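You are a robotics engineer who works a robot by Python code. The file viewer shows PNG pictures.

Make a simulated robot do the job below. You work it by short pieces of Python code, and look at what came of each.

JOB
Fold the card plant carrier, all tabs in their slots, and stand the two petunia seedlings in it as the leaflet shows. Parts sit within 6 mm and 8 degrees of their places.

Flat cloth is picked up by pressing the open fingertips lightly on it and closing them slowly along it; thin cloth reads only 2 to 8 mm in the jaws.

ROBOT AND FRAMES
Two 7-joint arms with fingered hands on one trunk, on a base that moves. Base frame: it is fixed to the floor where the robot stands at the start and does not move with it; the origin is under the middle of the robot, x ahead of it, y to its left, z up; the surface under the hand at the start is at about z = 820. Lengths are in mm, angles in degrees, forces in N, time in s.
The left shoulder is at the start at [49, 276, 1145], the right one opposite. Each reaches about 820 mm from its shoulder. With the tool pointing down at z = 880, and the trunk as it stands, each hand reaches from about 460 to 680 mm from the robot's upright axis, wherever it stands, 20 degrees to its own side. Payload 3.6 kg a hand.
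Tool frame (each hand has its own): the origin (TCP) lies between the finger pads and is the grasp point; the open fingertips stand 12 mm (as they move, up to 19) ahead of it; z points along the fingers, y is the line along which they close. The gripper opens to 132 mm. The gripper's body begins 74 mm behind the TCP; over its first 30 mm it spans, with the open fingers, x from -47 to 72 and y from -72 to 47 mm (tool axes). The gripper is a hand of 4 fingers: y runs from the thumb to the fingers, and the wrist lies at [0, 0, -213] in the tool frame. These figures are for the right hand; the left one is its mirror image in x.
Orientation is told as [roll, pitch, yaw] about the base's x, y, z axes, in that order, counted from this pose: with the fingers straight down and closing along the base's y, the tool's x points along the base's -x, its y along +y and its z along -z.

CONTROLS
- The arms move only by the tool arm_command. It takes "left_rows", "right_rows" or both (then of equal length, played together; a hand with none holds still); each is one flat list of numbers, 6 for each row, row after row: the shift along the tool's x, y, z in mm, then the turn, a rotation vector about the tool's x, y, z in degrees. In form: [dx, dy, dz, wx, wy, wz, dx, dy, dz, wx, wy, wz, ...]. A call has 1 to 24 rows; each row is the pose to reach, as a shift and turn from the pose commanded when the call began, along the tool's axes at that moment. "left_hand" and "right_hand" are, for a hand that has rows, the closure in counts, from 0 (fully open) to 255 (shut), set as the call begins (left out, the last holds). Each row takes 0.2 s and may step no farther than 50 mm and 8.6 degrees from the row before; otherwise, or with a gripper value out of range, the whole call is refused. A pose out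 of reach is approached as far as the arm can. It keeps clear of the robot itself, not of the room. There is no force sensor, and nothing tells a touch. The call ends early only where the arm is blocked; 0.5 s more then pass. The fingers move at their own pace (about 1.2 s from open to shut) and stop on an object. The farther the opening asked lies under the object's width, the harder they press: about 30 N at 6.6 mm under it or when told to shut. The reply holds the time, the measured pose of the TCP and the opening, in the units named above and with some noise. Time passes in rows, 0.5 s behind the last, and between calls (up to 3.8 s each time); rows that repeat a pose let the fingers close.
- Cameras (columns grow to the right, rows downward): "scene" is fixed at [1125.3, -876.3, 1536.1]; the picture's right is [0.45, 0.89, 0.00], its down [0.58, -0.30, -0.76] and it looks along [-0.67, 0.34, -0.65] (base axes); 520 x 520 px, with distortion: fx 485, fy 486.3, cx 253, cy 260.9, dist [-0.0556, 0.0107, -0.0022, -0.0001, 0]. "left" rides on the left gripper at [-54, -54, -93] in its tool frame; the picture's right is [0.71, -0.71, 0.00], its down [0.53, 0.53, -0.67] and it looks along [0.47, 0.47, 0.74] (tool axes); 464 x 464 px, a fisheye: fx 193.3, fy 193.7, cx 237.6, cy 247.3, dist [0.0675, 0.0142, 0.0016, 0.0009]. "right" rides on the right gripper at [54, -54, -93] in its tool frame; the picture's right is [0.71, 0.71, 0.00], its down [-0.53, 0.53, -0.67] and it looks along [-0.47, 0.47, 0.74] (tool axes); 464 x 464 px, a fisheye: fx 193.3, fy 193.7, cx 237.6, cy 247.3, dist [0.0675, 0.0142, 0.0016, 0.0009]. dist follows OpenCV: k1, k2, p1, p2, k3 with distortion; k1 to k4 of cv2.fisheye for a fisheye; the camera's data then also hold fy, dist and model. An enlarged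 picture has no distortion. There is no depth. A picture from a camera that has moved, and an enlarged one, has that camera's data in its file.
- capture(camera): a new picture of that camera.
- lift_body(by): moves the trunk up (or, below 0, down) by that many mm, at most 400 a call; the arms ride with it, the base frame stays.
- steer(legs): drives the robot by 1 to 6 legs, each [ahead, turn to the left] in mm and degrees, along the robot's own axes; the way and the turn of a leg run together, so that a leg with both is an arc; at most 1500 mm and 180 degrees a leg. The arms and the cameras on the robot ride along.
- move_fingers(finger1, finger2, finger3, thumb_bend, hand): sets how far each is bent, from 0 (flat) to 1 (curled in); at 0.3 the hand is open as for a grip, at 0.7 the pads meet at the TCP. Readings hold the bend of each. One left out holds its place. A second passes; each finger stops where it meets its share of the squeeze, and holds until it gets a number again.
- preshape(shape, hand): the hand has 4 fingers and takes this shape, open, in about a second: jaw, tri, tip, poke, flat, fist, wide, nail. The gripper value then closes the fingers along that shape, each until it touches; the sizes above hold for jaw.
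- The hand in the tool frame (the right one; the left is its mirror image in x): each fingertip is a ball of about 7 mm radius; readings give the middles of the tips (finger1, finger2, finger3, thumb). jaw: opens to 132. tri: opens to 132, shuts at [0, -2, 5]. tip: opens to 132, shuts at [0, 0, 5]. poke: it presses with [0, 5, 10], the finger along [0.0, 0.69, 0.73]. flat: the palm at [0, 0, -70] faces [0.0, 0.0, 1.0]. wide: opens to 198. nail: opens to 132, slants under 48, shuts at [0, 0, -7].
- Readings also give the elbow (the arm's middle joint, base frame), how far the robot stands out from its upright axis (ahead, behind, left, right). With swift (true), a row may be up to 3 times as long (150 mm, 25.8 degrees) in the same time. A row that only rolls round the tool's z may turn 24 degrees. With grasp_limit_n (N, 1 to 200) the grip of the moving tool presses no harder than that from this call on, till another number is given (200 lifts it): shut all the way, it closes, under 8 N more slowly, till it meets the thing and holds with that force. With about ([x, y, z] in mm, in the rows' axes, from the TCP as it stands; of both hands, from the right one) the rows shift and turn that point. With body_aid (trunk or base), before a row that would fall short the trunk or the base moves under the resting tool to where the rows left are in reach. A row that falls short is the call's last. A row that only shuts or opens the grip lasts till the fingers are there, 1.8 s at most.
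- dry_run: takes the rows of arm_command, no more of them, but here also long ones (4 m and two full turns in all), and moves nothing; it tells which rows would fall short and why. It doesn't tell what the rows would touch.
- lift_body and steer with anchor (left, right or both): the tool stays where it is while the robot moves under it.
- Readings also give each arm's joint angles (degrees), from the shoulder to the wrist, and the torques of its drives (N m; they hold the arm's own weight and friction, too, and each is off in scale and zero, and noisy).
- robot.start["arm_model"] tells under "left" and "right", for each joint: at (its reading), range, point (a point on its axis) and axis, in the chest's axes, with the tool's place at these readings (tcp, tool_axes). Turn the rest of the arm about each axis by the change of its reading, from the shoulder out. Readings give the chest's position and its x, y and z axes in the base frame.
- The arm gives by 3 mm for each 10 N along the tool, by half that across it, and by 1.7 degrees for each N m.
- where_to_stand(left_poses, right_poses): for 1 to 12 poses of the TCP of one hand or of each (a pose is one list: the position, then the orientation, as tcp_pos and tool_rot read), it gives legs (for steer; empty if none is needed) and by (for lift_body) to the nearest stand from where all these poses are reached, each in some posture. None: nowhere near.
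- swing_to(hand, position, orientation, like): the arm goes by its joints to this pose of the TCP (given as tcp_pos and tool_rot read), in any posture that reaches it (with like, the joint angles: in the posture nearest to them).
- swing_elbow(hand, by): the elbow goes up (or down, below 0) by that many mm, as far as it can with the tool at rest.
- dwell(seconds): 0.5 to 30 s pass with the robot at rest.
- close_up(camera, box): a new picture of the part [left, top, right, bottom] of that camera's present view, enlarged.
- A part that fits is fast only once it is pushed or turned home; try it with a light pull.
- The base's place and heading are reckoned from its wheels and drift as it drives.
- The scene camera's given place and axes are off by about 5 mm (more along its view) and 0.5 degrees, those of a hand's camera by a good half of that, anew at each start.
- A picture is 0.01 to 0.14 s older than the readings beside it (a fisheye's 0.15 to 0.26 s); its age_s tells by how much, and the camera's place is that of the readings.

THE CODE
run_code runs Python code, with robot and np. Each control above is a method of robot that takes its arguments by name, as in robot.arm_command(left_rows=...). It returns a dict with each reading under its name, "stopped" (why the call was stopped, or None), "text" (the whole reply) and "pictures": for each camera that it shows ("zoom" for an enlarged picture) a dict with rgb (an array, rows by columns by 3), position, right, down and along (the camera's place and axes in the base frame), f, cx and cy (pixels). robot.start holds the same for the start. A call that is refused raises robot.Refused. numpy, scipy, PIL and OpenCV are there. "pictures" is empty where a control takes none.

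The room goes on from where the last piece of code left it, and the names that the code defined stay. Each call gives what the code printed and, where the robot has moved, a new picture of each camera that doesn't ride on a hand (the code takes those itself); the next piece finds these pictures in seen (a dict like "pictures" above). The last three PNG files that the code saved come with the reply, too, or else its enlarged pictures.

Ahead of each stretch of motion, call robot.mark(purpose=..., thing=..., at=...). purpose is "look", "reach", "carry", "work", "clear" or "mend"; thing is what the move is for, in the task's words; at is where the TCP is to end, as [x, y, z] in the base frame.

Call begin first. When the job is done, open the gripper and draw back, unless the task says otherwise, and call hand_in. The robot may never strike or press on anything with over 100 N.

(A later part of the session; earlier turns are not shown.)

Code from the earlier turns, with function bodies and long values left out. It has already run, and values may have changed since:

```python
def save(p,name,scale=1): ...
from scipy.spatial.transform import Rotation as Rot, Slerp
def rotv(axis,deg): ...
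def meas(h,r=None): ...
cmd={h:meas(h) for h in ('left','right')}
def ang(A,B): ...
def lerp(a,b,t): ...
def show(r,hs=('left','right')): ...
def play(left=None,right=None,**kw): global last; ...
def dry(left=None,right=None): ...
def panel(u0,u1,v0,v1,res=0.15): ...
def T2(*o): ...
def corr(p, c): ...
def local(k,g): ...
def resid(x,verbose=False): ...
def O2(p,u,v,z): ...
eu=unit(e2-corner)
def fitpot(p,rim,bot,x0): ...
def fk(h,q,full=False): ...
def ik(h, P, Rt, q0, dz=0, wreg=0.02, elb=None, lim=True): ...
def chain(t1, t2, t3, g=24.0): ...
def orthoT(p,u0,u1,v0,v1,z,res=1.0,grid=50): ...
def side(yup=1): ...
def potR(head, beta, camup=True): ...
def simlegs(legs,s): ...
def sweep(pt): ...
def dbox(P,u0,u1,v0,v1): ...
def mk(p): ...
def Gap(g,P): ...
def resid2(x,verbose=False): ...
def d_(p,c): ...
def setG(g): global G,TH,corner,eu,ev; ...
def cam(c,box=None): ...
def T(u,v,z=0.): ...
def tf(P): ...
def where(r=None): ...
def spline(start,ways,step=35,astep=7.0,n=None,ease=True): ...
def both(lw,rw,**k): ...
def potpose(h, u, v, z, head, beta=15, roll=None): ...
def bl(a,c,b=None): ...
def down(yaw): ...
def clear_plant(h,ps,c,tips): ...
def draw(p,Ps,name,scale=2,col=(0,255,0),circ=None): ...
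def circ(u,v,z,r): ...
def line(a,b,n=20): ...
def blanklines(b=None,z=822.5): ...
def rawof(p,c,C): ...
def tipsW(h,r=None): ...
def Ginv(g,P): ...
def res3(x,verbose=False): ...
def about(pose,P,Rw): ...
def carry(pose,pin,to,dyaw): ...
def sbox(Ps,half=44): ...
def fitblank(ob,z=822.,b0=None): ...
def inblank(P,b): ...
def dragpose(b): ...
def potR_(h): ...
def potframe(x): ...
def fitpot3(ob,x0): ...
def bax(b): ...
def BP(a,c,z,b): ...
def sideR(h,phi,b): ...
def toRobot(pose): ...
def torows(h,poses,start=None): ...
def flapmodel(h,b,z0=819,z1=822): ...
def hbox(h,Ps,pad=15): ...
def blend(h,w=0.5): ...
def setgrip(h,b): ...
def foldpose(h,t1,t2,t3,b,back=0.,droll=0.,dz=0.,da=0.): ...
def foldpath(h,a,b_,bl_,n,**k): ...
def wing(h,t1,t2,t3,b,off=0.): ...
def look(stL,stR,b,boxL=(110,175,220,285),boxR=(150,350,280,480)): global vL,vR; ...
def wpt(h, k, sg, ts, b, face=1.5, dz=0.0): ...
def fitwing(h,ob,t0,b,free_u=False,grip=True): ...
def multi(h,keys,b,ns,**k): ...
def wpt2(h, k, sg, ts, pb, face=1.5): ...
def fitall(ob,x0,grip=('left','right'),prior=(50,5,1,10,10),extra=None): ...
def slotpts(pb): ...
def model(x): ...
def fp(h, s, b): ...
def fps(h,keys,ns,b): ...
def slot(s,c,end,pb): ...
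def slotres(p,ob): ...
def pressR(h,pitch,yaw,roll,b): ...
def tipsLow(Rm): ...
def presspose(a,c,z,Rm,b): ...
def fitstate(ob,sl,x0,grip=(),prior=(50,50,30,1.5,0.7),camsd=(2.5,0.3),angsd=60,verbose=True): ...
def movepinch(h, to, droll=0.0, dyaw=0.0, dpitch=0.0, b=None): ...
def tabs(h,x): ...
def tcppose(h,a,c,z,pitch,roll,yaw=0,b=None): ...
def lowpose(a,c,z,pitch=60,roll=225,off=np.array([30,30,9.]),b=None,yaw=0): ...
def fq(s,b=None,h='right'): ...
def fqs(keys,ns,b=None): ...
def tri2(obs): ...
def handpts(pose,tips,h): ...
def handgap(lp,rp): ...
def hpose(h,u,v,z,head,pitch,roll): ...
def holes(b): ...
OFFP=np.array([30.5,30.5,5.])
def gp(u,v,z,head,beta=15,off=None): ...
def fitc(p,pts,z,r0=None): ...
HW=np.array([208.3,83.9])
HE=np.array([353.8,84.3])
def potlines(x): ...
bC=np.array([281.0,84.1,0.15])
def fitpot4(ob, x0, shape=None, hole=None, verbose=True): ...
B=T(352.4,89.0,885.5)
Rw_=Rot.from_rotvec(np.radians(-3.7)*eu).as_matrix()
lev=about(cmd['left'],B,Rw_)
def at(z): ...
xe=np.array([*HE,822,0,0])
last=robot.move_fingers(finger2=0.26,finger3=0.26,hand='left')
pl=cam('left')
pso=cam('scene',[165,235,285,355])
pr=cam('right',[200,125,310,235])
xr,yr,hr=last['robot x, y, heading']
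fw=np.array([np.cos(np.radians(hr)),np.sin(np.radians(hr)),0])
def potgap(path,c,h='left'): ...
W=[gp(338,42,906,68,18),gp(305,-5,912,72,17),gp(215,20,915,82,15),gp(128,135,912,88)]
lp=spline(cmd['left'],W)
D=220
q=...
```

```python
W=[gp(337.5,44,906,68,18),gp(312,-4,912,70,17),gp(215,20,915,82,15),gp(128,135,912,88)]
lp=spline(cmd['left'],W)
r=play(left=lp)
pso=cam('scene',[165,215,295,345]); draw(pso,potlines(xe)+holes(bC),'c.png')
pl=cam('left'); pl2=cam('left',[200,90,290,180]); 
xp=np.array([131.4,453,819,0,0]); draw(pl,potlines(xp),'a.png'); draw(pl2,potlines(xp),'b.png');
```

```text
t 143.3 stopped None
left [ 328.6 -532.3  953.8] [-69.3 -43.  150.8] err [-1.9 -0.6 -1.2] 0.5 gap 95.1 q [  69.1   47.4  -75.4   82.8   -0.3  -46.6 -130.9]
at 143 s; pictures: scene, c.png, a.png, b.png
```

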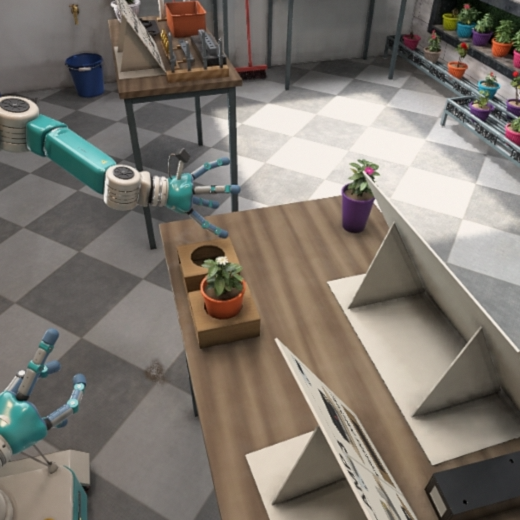

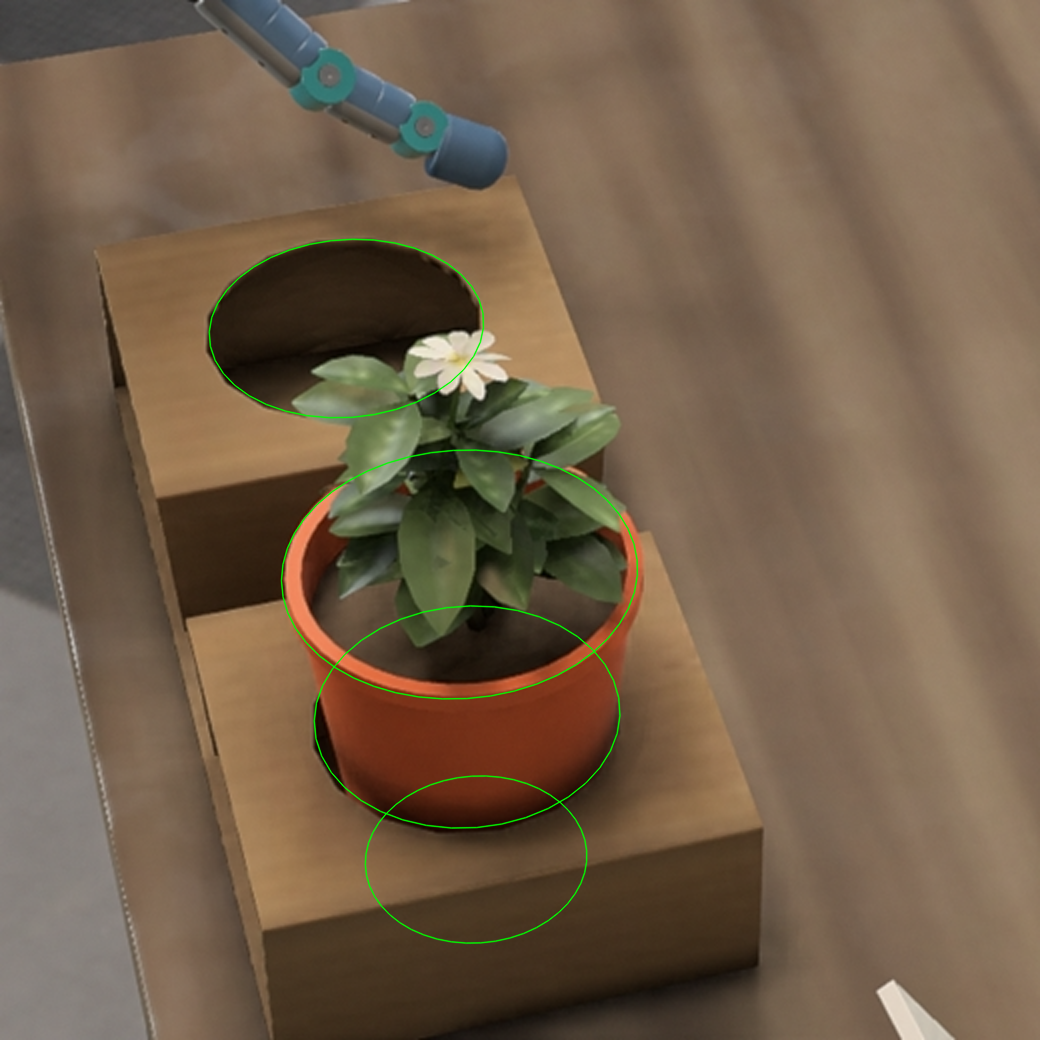

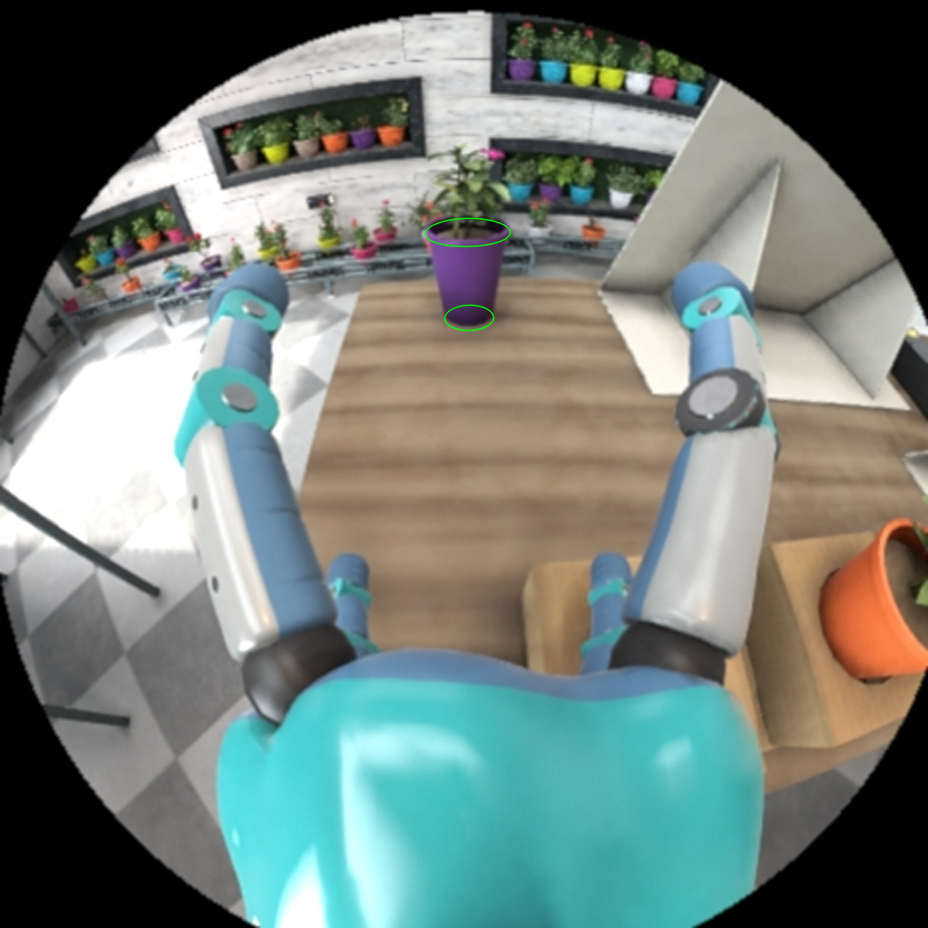

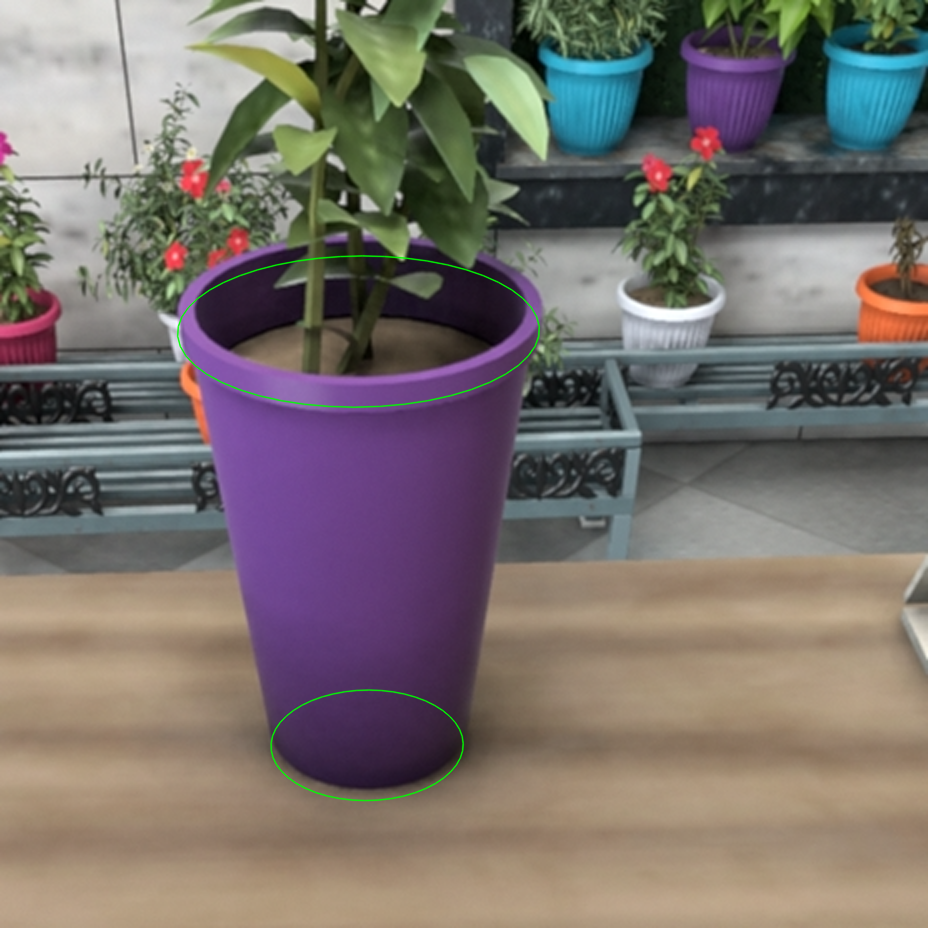

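```python
robot.mark(purpose='reach',thing='petunia seedling in the purple pot',at=[float(x) for x in gp(131.4,453,899,88)[0]])
before={h:(meas(h),cmd[h]) for h in ('left','right')}; rb=np.array(last['robot x, y, heading'])
last=robot.steer(legs=[[220,0]]); print(last['text'][:500])
ra=np.array(last['robot x, y, heading']); print(rb,ra)
Rz=rotv([0,0,1],ra[2]-rb[2])
for h in ('left','right'):
    P,Rm=cmd[h]; cmd[h]=(np.r_[ra[:2],0]+Rz@(P-np.r_[rb[:2],0]),Rz@Rm)
show(last)
print([tf(t).round(1) for t in tipsW('left')])
pl=cam('left'); pl2=cam('left',[160,110,320,270]); pso=cam('scene',[270,130,400,260])
draw(pl,potlines(xp)+holes(bC),'a.png'); draw(pl2,potlines(xp),'b.png'); draw(pso,potlines(xp)+[t[None] for t in tipsW('left')],'c.png');
```

```text
clock: 145.5
left_tcp_pos: [379.3, -319.8, 954.7]
left_tool_rot: [-69.2, -43.0, 151.0]
left_finger_gap: 95.1
left_shape: fingers
left_bend: [0.25, 0.26, 0.26, 0.24]
left_fingertips: [[-77.6, -1.0, 1.6], [0.0, 76.7, 2.4], [77.2, -0.2, 2.7], [-0.3, -77.3, 2.3]]
left_joint angles: [69.1, 47.4, -75.4, 82.8, -0.3, -46.7, -130.9]
left_joint torques: [12.36, 5.17, 6.9, -1.32, -0.41, 0.01, 0.06]
left_elbow: [94.7, -675.2, 1079.2]
right_tcp_pos: [677.6, -717.4, 948.5]
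right_tool_rot: [-44.9, 78.8, -97.7]
[  391.6 -1289.8    76.7] [  443.2 -1077.4    76.8]
t 145.5 stopped None
left [ 379.3 -319.8  954.7] [-69.2 -43.  151. ] err [-1.5 -0.4 -0.3] 0.3 gap 95.1 q [  69.1   47.4  -75.4   82.8   -0.3  -46.7 -130.9]
right [ 677.6 -717.4  948.5] [-44.9  78.8 -97.7] err [-2.7  0.4  0.5] 0.1 gap 86.8 q [  90.9   69.  -132.   135.5  -66.8  -52.7 -119.6]
[array([  77.3,  376.8, 1007.9]), array([ 76.3, 349.1, 901.6]), array([185.2, 345.1, 901.5]), array([ 185.9,  373.1, 1007.2])]
at 146 s; pictures: scene, a.png, b.png, c.png
```

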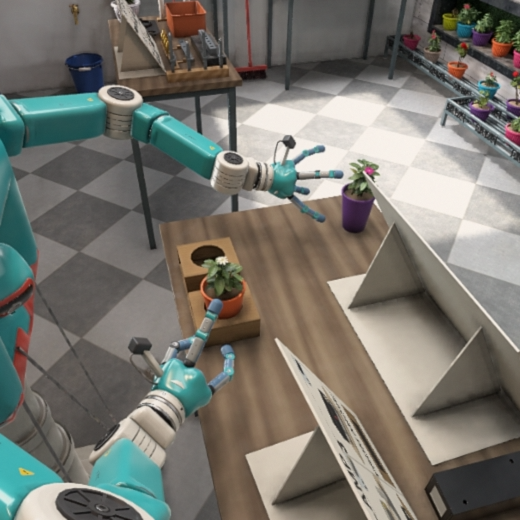

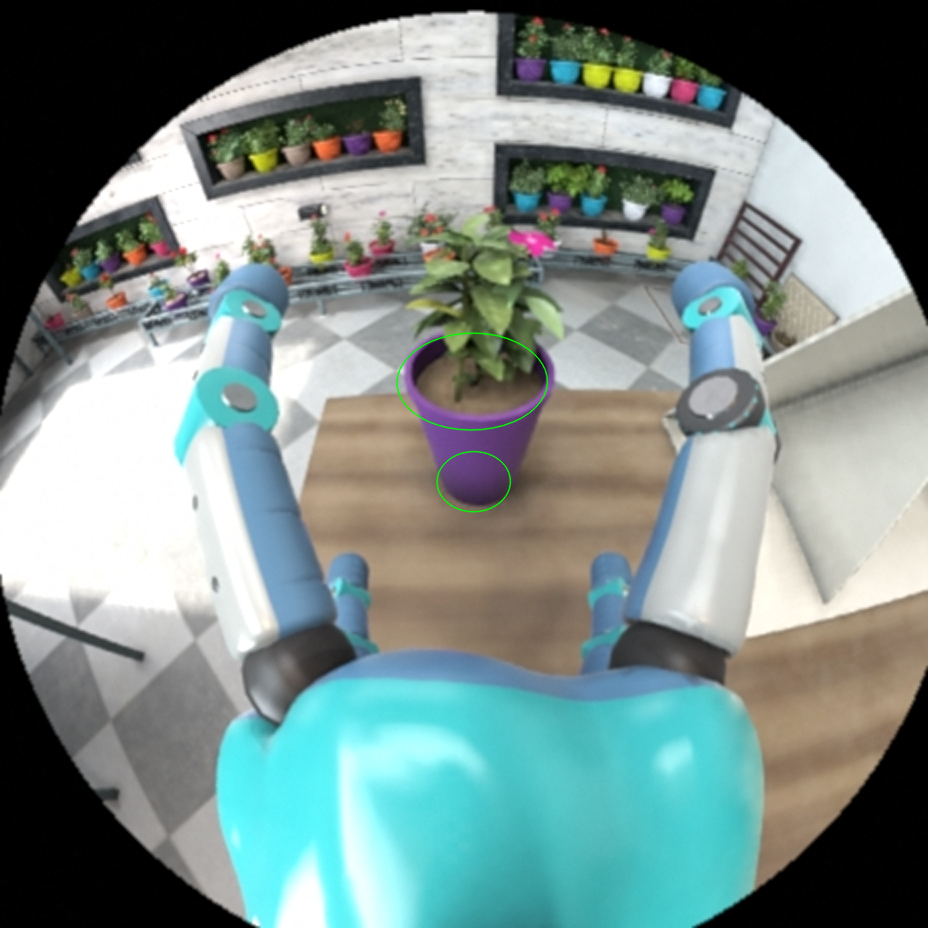

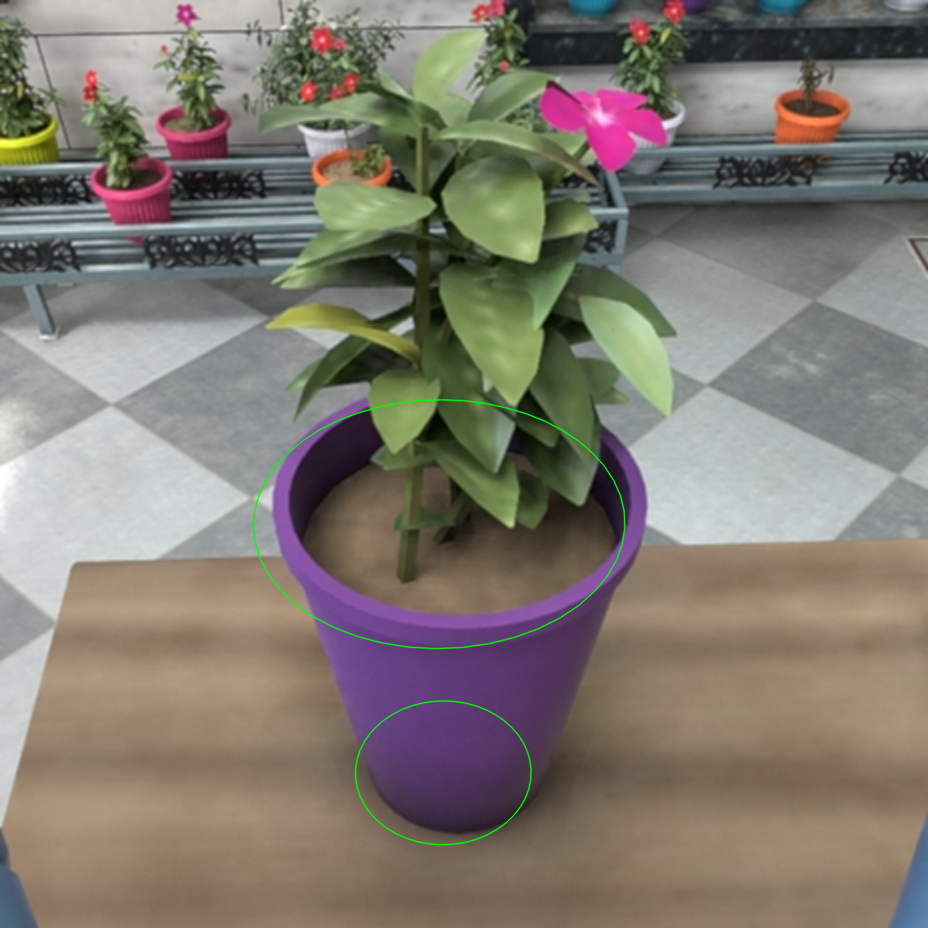

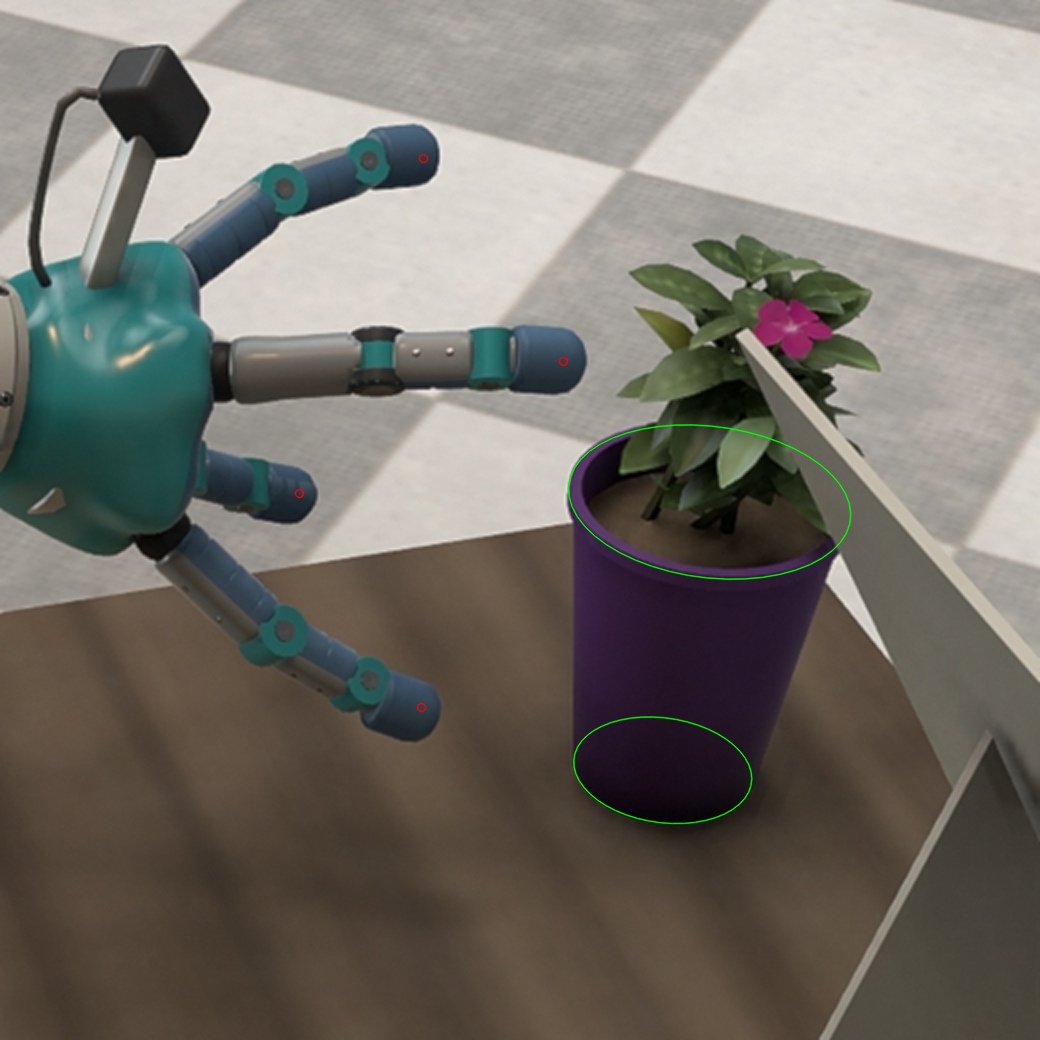

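```python
Gp=gp(136.0,456.0,897.5,88)
lp=spline(cmd['left'],[gp(134.6,410,906,88),Gp],step=28)
r=play(left=lp+[Gp],grasp_limit_n=20)
print([tf(t).round(1) for t in tipsW('left')])
xp=np.array([135.5,454.6,819,0,0])
pl=cam('left'); pso=cam('scene',[290,130,420,260])
draw(pl,potlines(xp),'a.png'); draw(pso,potlines([131.4,453,819,0,0])+[t[None] for t in tipsW('left')],'c.png');
```

```text
t 147.2 stopped None
left [ 404.9 -221.7  939.7] [-69.1 -42.9 150.9] err [-1.6 -2.  -0.8] 0.3 gap 95.1 q [  75.8   25.5  -77.4   33.5    2.3  -20.1 -133.1]
[array([ 81.4, 478.2, 992.8]), array([ 80.5, 450.3, 886.6]), array([189.4, 446.3, 886.6]), array([190. , 474.5, 992.2])]
at 147 s; pictures: scene, a.png, c.png
```

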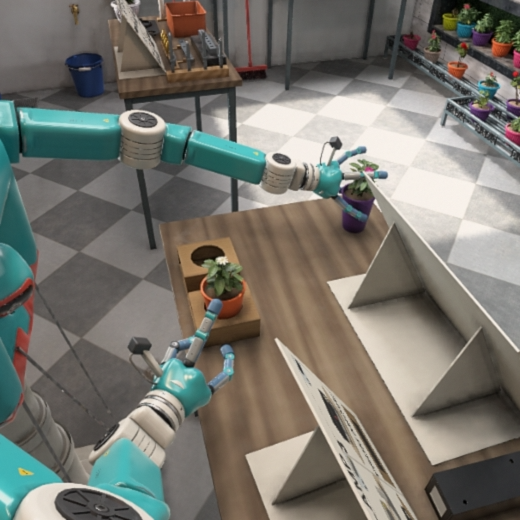

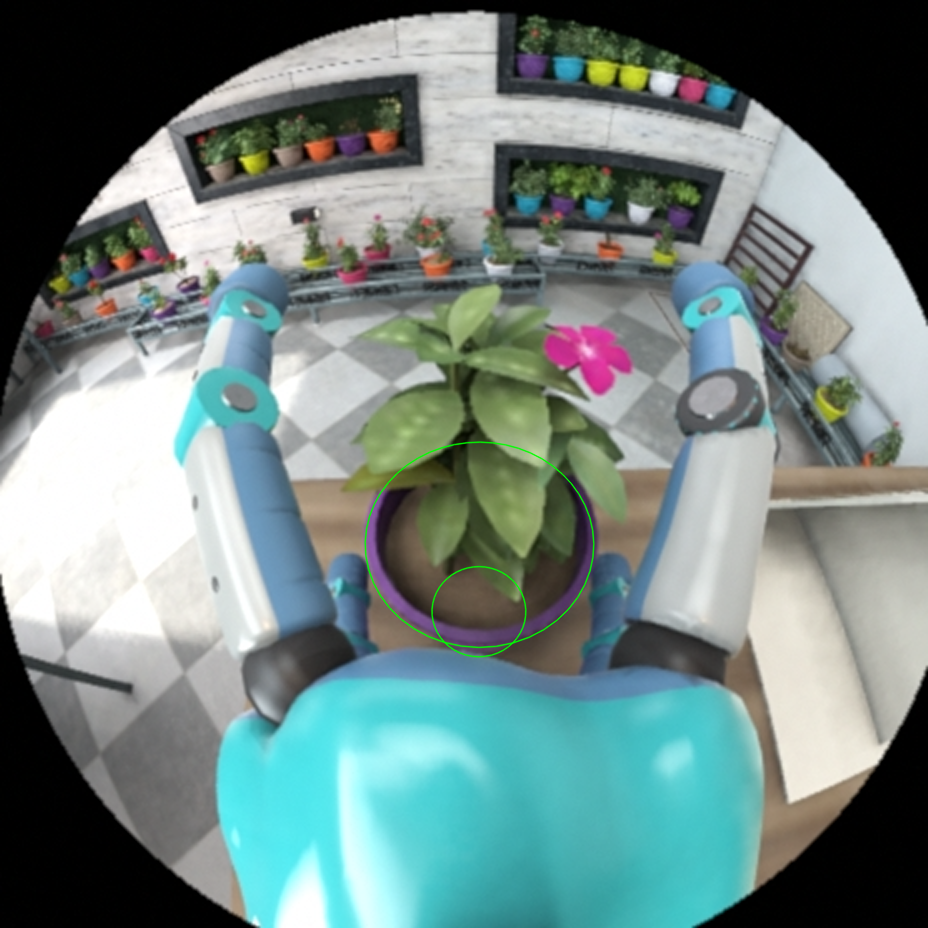

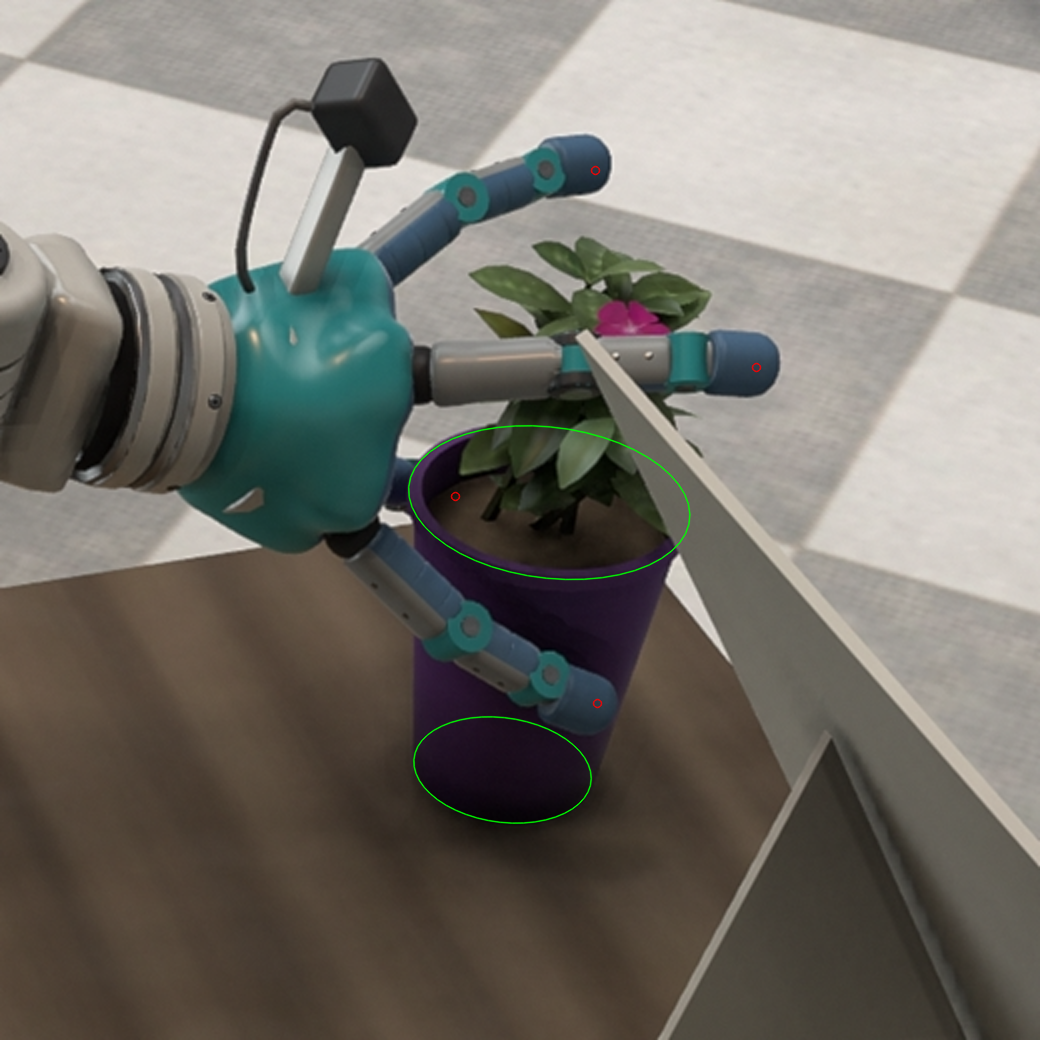

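```python
last=robot.move_fingers(finger2=0.47,finger3=0.47,hand='left'); show(last,['left'])
print(last['left_fingertips'],last['left_bend']); print([tf(t).round(1) for t in tipsW('left')])
pl=cam('left'); pso=cam('scene',[290,130,420,260]); pr=cam('right')
draw(pl,potlines(xp),'a.png'); draw(pr,holes(bC),'b.png'); draw(pso,potlines([131.4,453,819,0,0])+[t[None] for t in tipsW('left')],'c.png')
g0=cmd['left']; pin=T(135.3,454.6,899.5); HW2=HW+[3.0,1.6]
W=[carry(g0,pin,T(135,450,925),0),carry(g0,pin,T(140,390,955),-8),carry(g0,pin,T(165,240,972),-33),carry(g0,pin,T(196,130,973),-52),carry(g0,pin,T(*HW2,965),-58)]
lp=spline(g0,W,step=33)
print([tf(w[0]+w[1]@g0[1].T@(pin-g0[0])).round(0).tolist() for w in lp]); print(potgap(lp,HE+[3,1.6]))
print(handgap(lp,[cmd['right']]*len(lp)))
r=dry(left=lp+[carry(g0,pin,T(*HW2,902),-58),carry(g0,pin,T(*(HW2-[74,42]),912),-58)])
```

```text
t 148.4 stopped None
left [ 403.6 -221.1  939.2] [-69.1 -42.9 151. ] err [-2.9 -1.4 -1.3] 0.2 gap 95.0 q [  75.7   25.4  -77.4   33.4    2.2  -20.1 -133. ]
[[-77.6, -1.0, 1.6], [-0.4, 56.9, 6.6], [58.8, 0.0, 6.8], [-0.3, -77.3, 2.3]] [0.25, 0.39, 0.39, 0.31]
[array([ 80. , 478.4, 992.3]), array([ 93.1, 457.8, 898.8]), array([175.2, 454.5, 897.4]), array([188.6, 474.9, 991.7])]
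[[135.0, 451.0, 923.0], [135.0, 435.0, 939.0], [138.0, 406.0, 951.0], [142.0, 376.0, 958.0], [146.0, 346.0, 963.0], [152.0, 314.0, 967.0], [157.0, 281.0, 970.0], [163.0, 248.0, 972.0], [170.0, 216.0, 972.0], [179.0, 186.0, 973.0], [187.0, 157.0, 973.0], [196.0, 131.0, 973.0], [204.0, 107.0, 970.0], [211.0, 85.0, 965.0]]
[191, 192, 188, 188, 192, 189, 166, 147, 129, 107, 89, 78, 72, 69]
[376, 379, 376, 377, 380, 366, 347, 328, 304, 283, 266, 252, 242, 234]
every row is in reach
left fingertips at the last pose, as now bent (base frame): [[322.0, -571.0, 1005.0], [307.0, -591.0, 911.0], [331.0, -669.0, 911.0], [355.0, -676.0, 1005.0]]
at 148 s; pictures: scene, a.png, b.png, c.png
```

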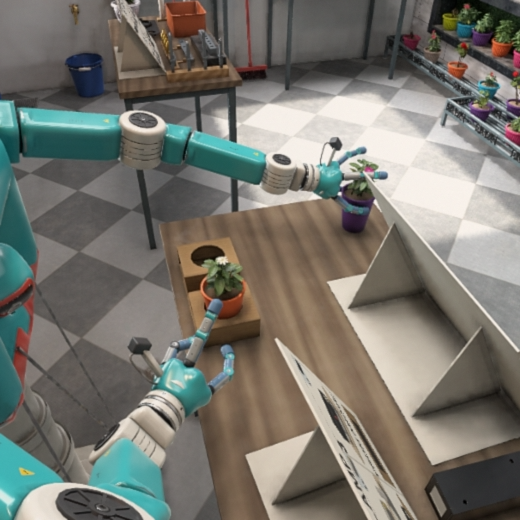

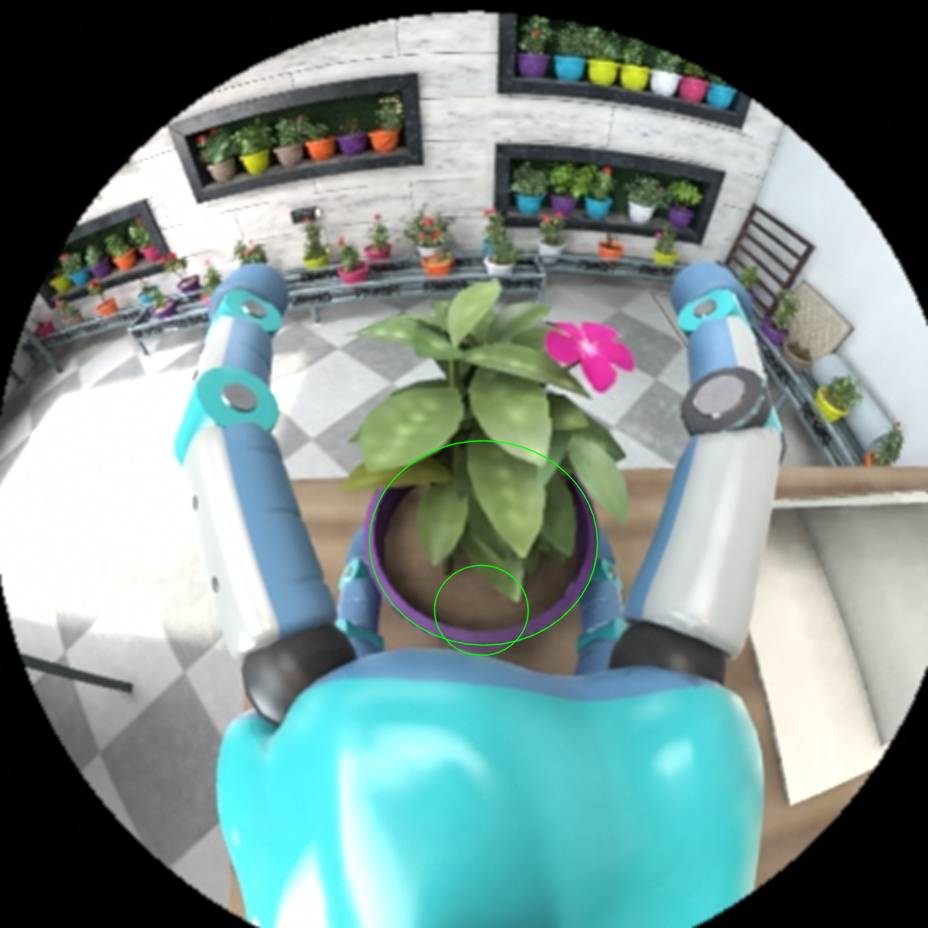

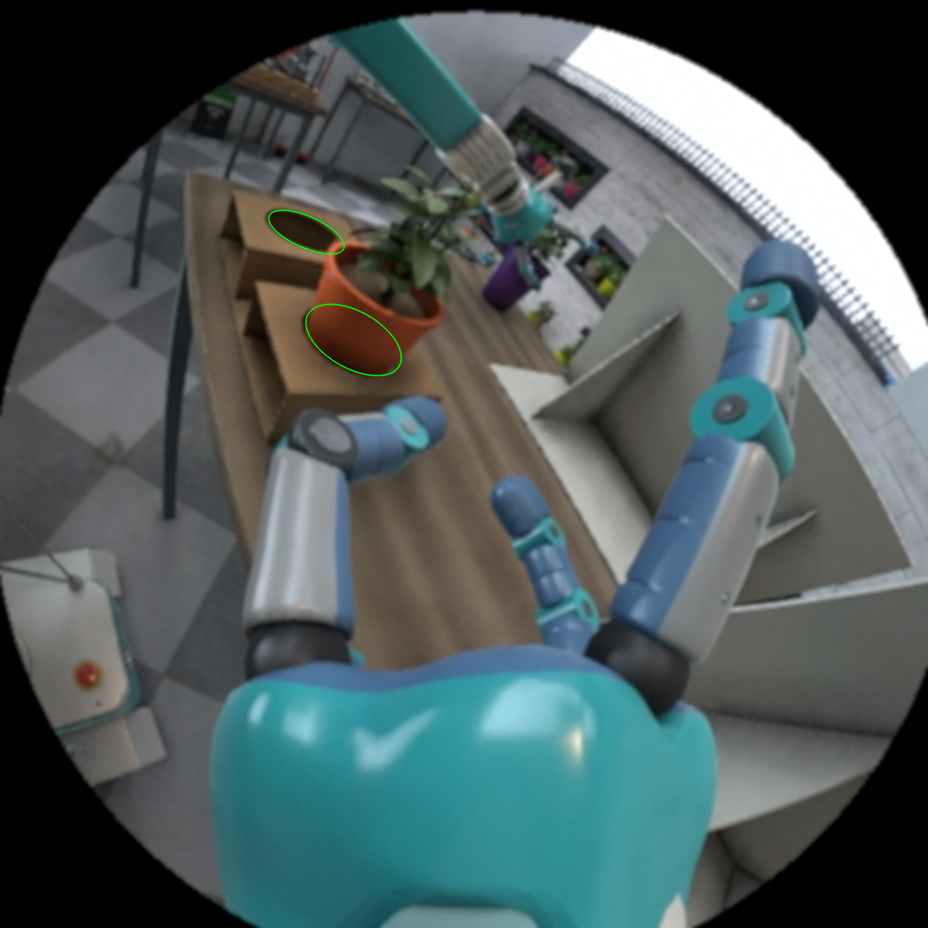

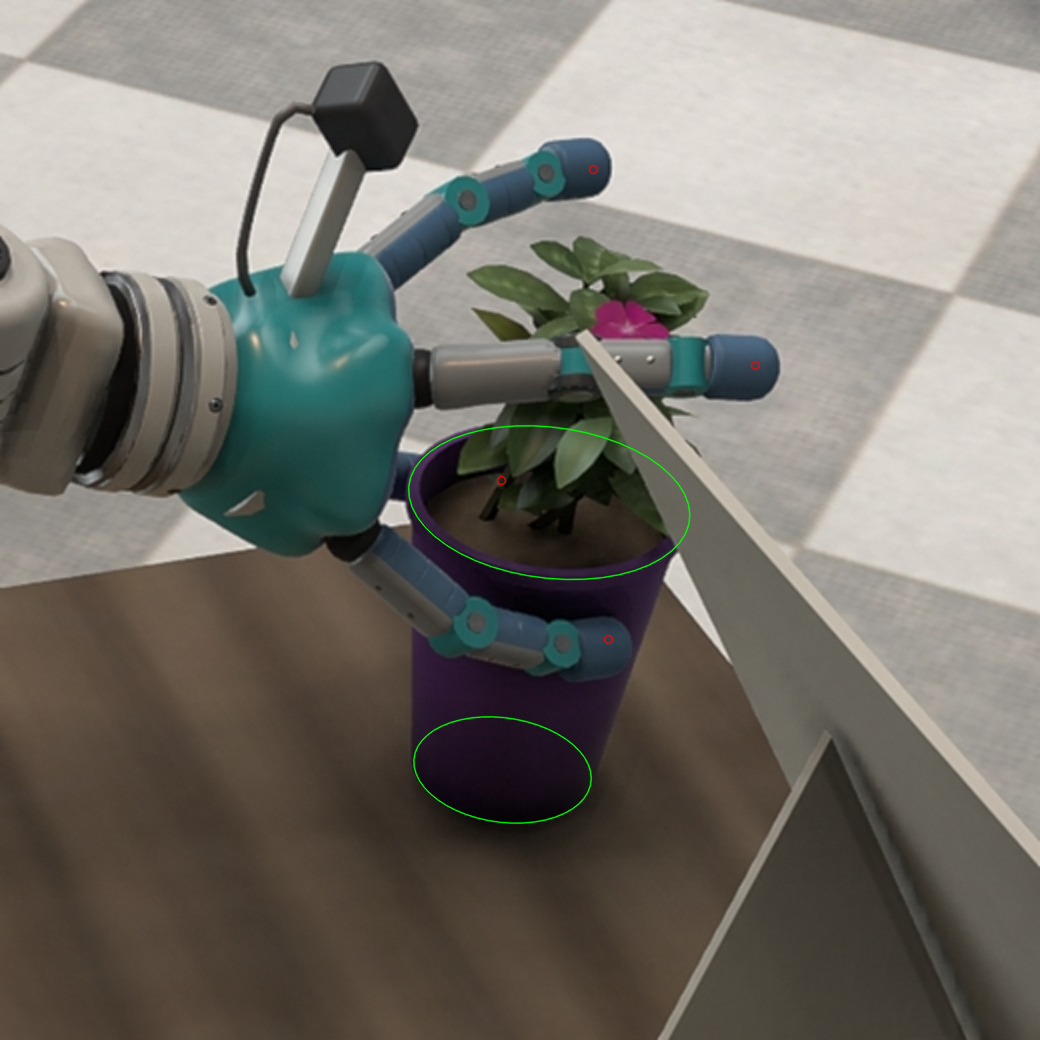

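```python
ps=cam('scene'); print('other bench legs',tf(O2(ps,303,495,0)).round(0))
blend('left',0.5); g0=cmd['left']; HW2=HW+[2.5,1.5]
W=[carry(g0,pin,T(135,450,925),0),carry(g0,pin,T(140,390,955),-8),carry(g0,pin,T(165,240,972),-33),carry(g0,pin,T(196,130,973),-52),carry(g0,pin,T(*HW2,966),-58)]
lp=spline(g0,W,step=33)
robot.mark(purpose='carry',thing='petunia seedling in the purple pot, to the west hole of the carrier',at=[float(x) for x in carry(g0,pin,T(*HW2,902),-58)[0]])
r=play(left=lp+[lp[-1]])
print(last['left_fingertips'],last['left_bend']); print([tf(t).round(1) for t in tipsW('left')])
pl=cam('left'); pso=cam('scene',[150,175,270,295]); pr=cam('right',[120,50,240,170])
xw=np.array([*HW,885,0,0])
draw(pl,potlines([*HW2,885,0,0]),'a.png'); save(pr,'b.png',2); save(pso,'c.png',2)
```

```text
other bench legs [-937.  -30.    0.]
t 151.8 stopped None
left [ 403.  -603.2 1006.6] [-69.  -43.   92.8] err [-2.5 -1.9  0.3] 0.2 gap 95.1 q [  60.8   80.5  -72.2  128.4   -7.7   -3.1 -135.7]
[[-77.6, -1.0, 1.6], [0.0, 55.0, 7.2], [59.1, -0.7, 6.9], [-0.3, -77.3, 2.3]] [0.25, 0.4, 0.38, 0.31]
[array([ 201.4,  141.9, 1059.8]), array([192.2, 119. , 967.2]), array([231.7,  48.1, 965. ]), array([ 255.7,   47.9, 1059. ])]
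at 152 s; pictures: scene, a.png, b.png, c.png
```

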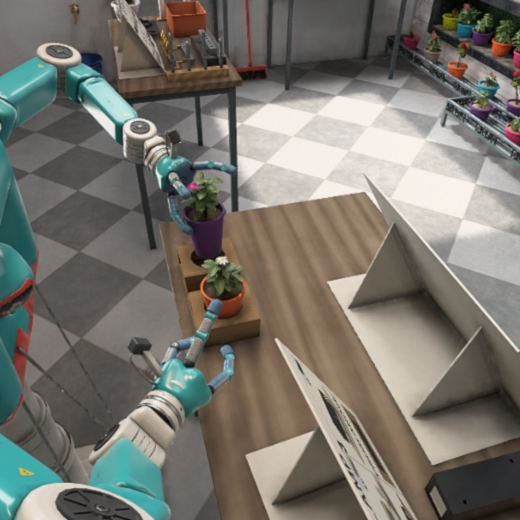

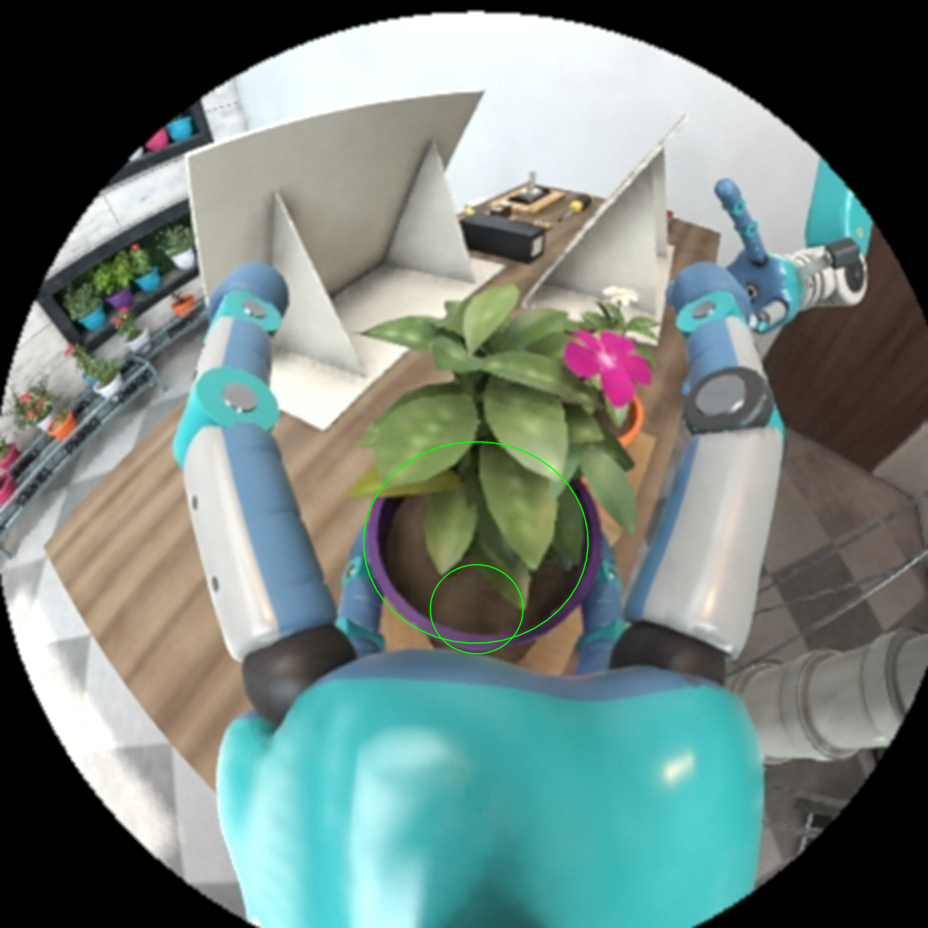

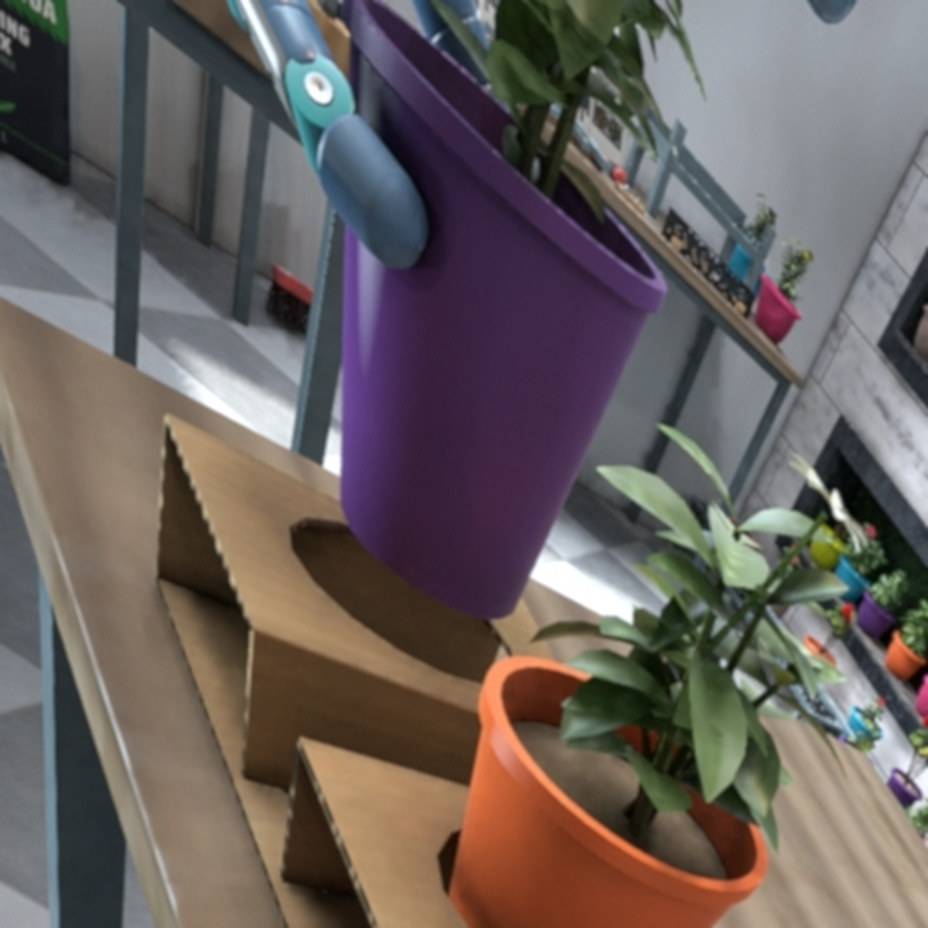

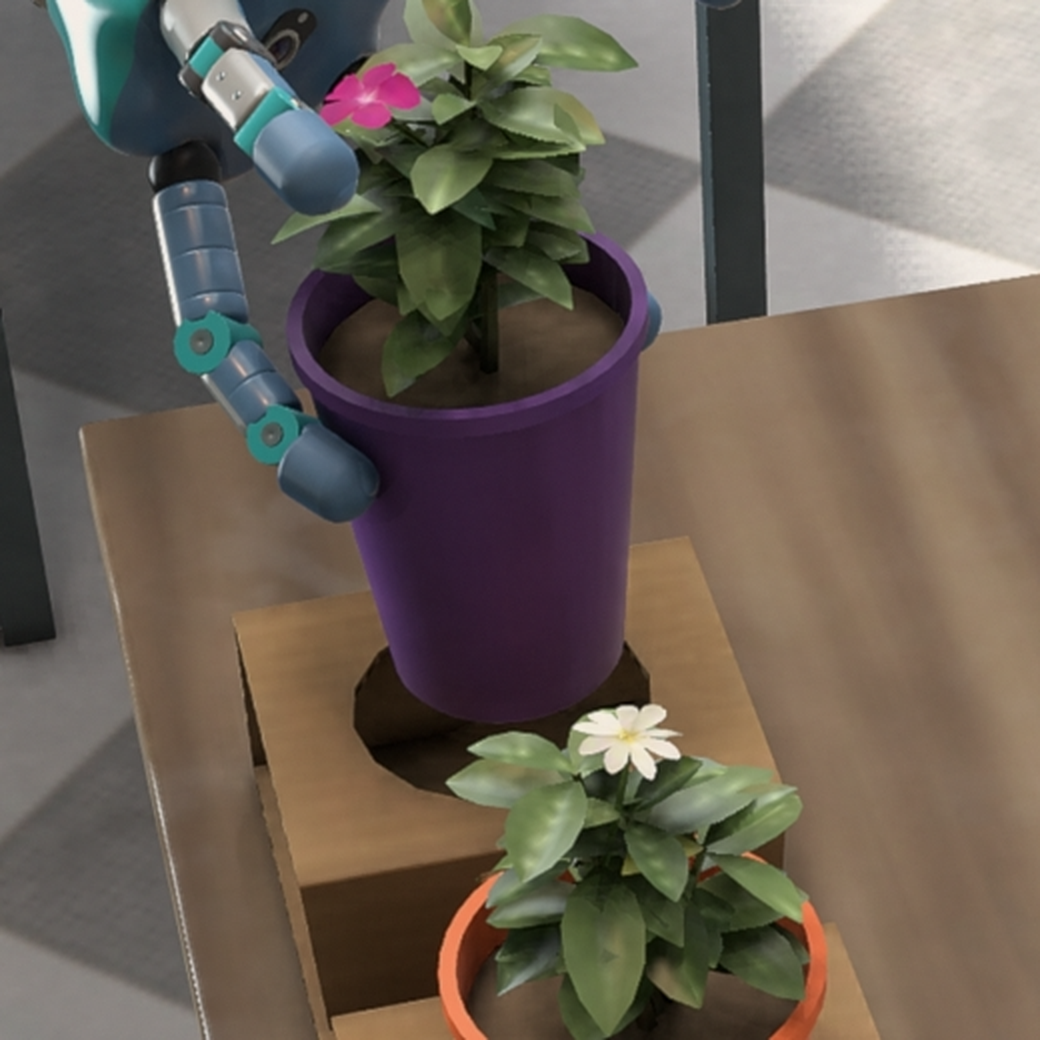

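```python
ob=[(pso,'side',[(358,532),(375,596),(391,655),(638,380),(632,520),(625,630)]),(pso,'bot',[(500,722),(440,710),(570,706),(610,672)]),
    (pso,'rim',[(288,325),(648,295),(360,403),(460,420),(560,400),(625,352)]),(pso,'hole',[(354,690),(354,722),(370,757),(413,788),(650,675),(650,702)]),
    (pr,'side',[(344,260),(342,380),(341,490),(635,337),(580,460),(530,575)]),(pr,'bot',[(350,530),(400,574),(460,607),(505,617)]),(pr,'rim',[(667,289),(620,225),(356,2)]),
    (pr,'hole',[(290,530),(297,558),(345,612),(420,660),(465,678),(512,655),(320,519)])]
xf=fitpot4(ob,[*HW,886,0,0],hole=HW)
xf2=fitpot4(ob,[*HW,886,0,0],hole=HW,shape=(0.8,1.1))
t=tipsW('left'); print('pinch',tf((t[1]+t[2])/2))
for x_ in (xf,xf2):
    B,Rm=potframe(x_[:5]); print('axis at pinch',tf(B+Rm@[0,0,79]))
draw(pso,potlines(xf[:5])+holes(bC),'a.png'); draw(pr,potlines(xf[:5])+holes(bC),'b.png');
```

```text
bottom [207.7  86.7 888.7] lean about u, v [1.9 0.1] dR,dH [0.5 1.8] cams [ 2.7  0.4  0.5 -1.4  0.   0. ]
res [-0.4  0.1  0.5  0.2  0.5  0.3  0.2 -0.1  0.1 -0.5 -0.6 -0.6 -0.4  0.3  0.6 -0.4  0.6 -0.1  0.1  0.2  0.6 -0.5  0.6  0.2 -0.4 -0.3 -0.1  0.5  0.5 -0.  -0.4
 -0.  -0.  -0.  -0.3 -0.3 -0.1  0.4 -0.  -0.1  0.2 -0.1]
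bottom [207.9  86.7 889.1] lean about u, v [ 1.9 -0.2] dR,dH [-0.  0.] cams [ 2.7  0.4  0.5 -1.4  0.   0. ]
res [-0.7 -0.2  0.3  0.   0.3 -0.   0.3 -0.1  0.2 -0.6 -0.9 -0.9 -0.4  0.4  0.6 -0.5  0.6 -0.1  0.1  0.2  0.5 -0.5  0.3 -0.  -0.6 -0.5 -0.4  0.1  0.7  0.3 -0.1
  0.  -0.1  0.2 -0.6 -0.3 -0.1  0.3 -0.1 -0.1  0.2 -0.1]
pinch [211.9  83.5 966.1]
axis at pinch [207.8  84.1 967.6]
axis at pinch [207.6  84.  968.1]
at 152 s; pictures: a.png, b.png
```

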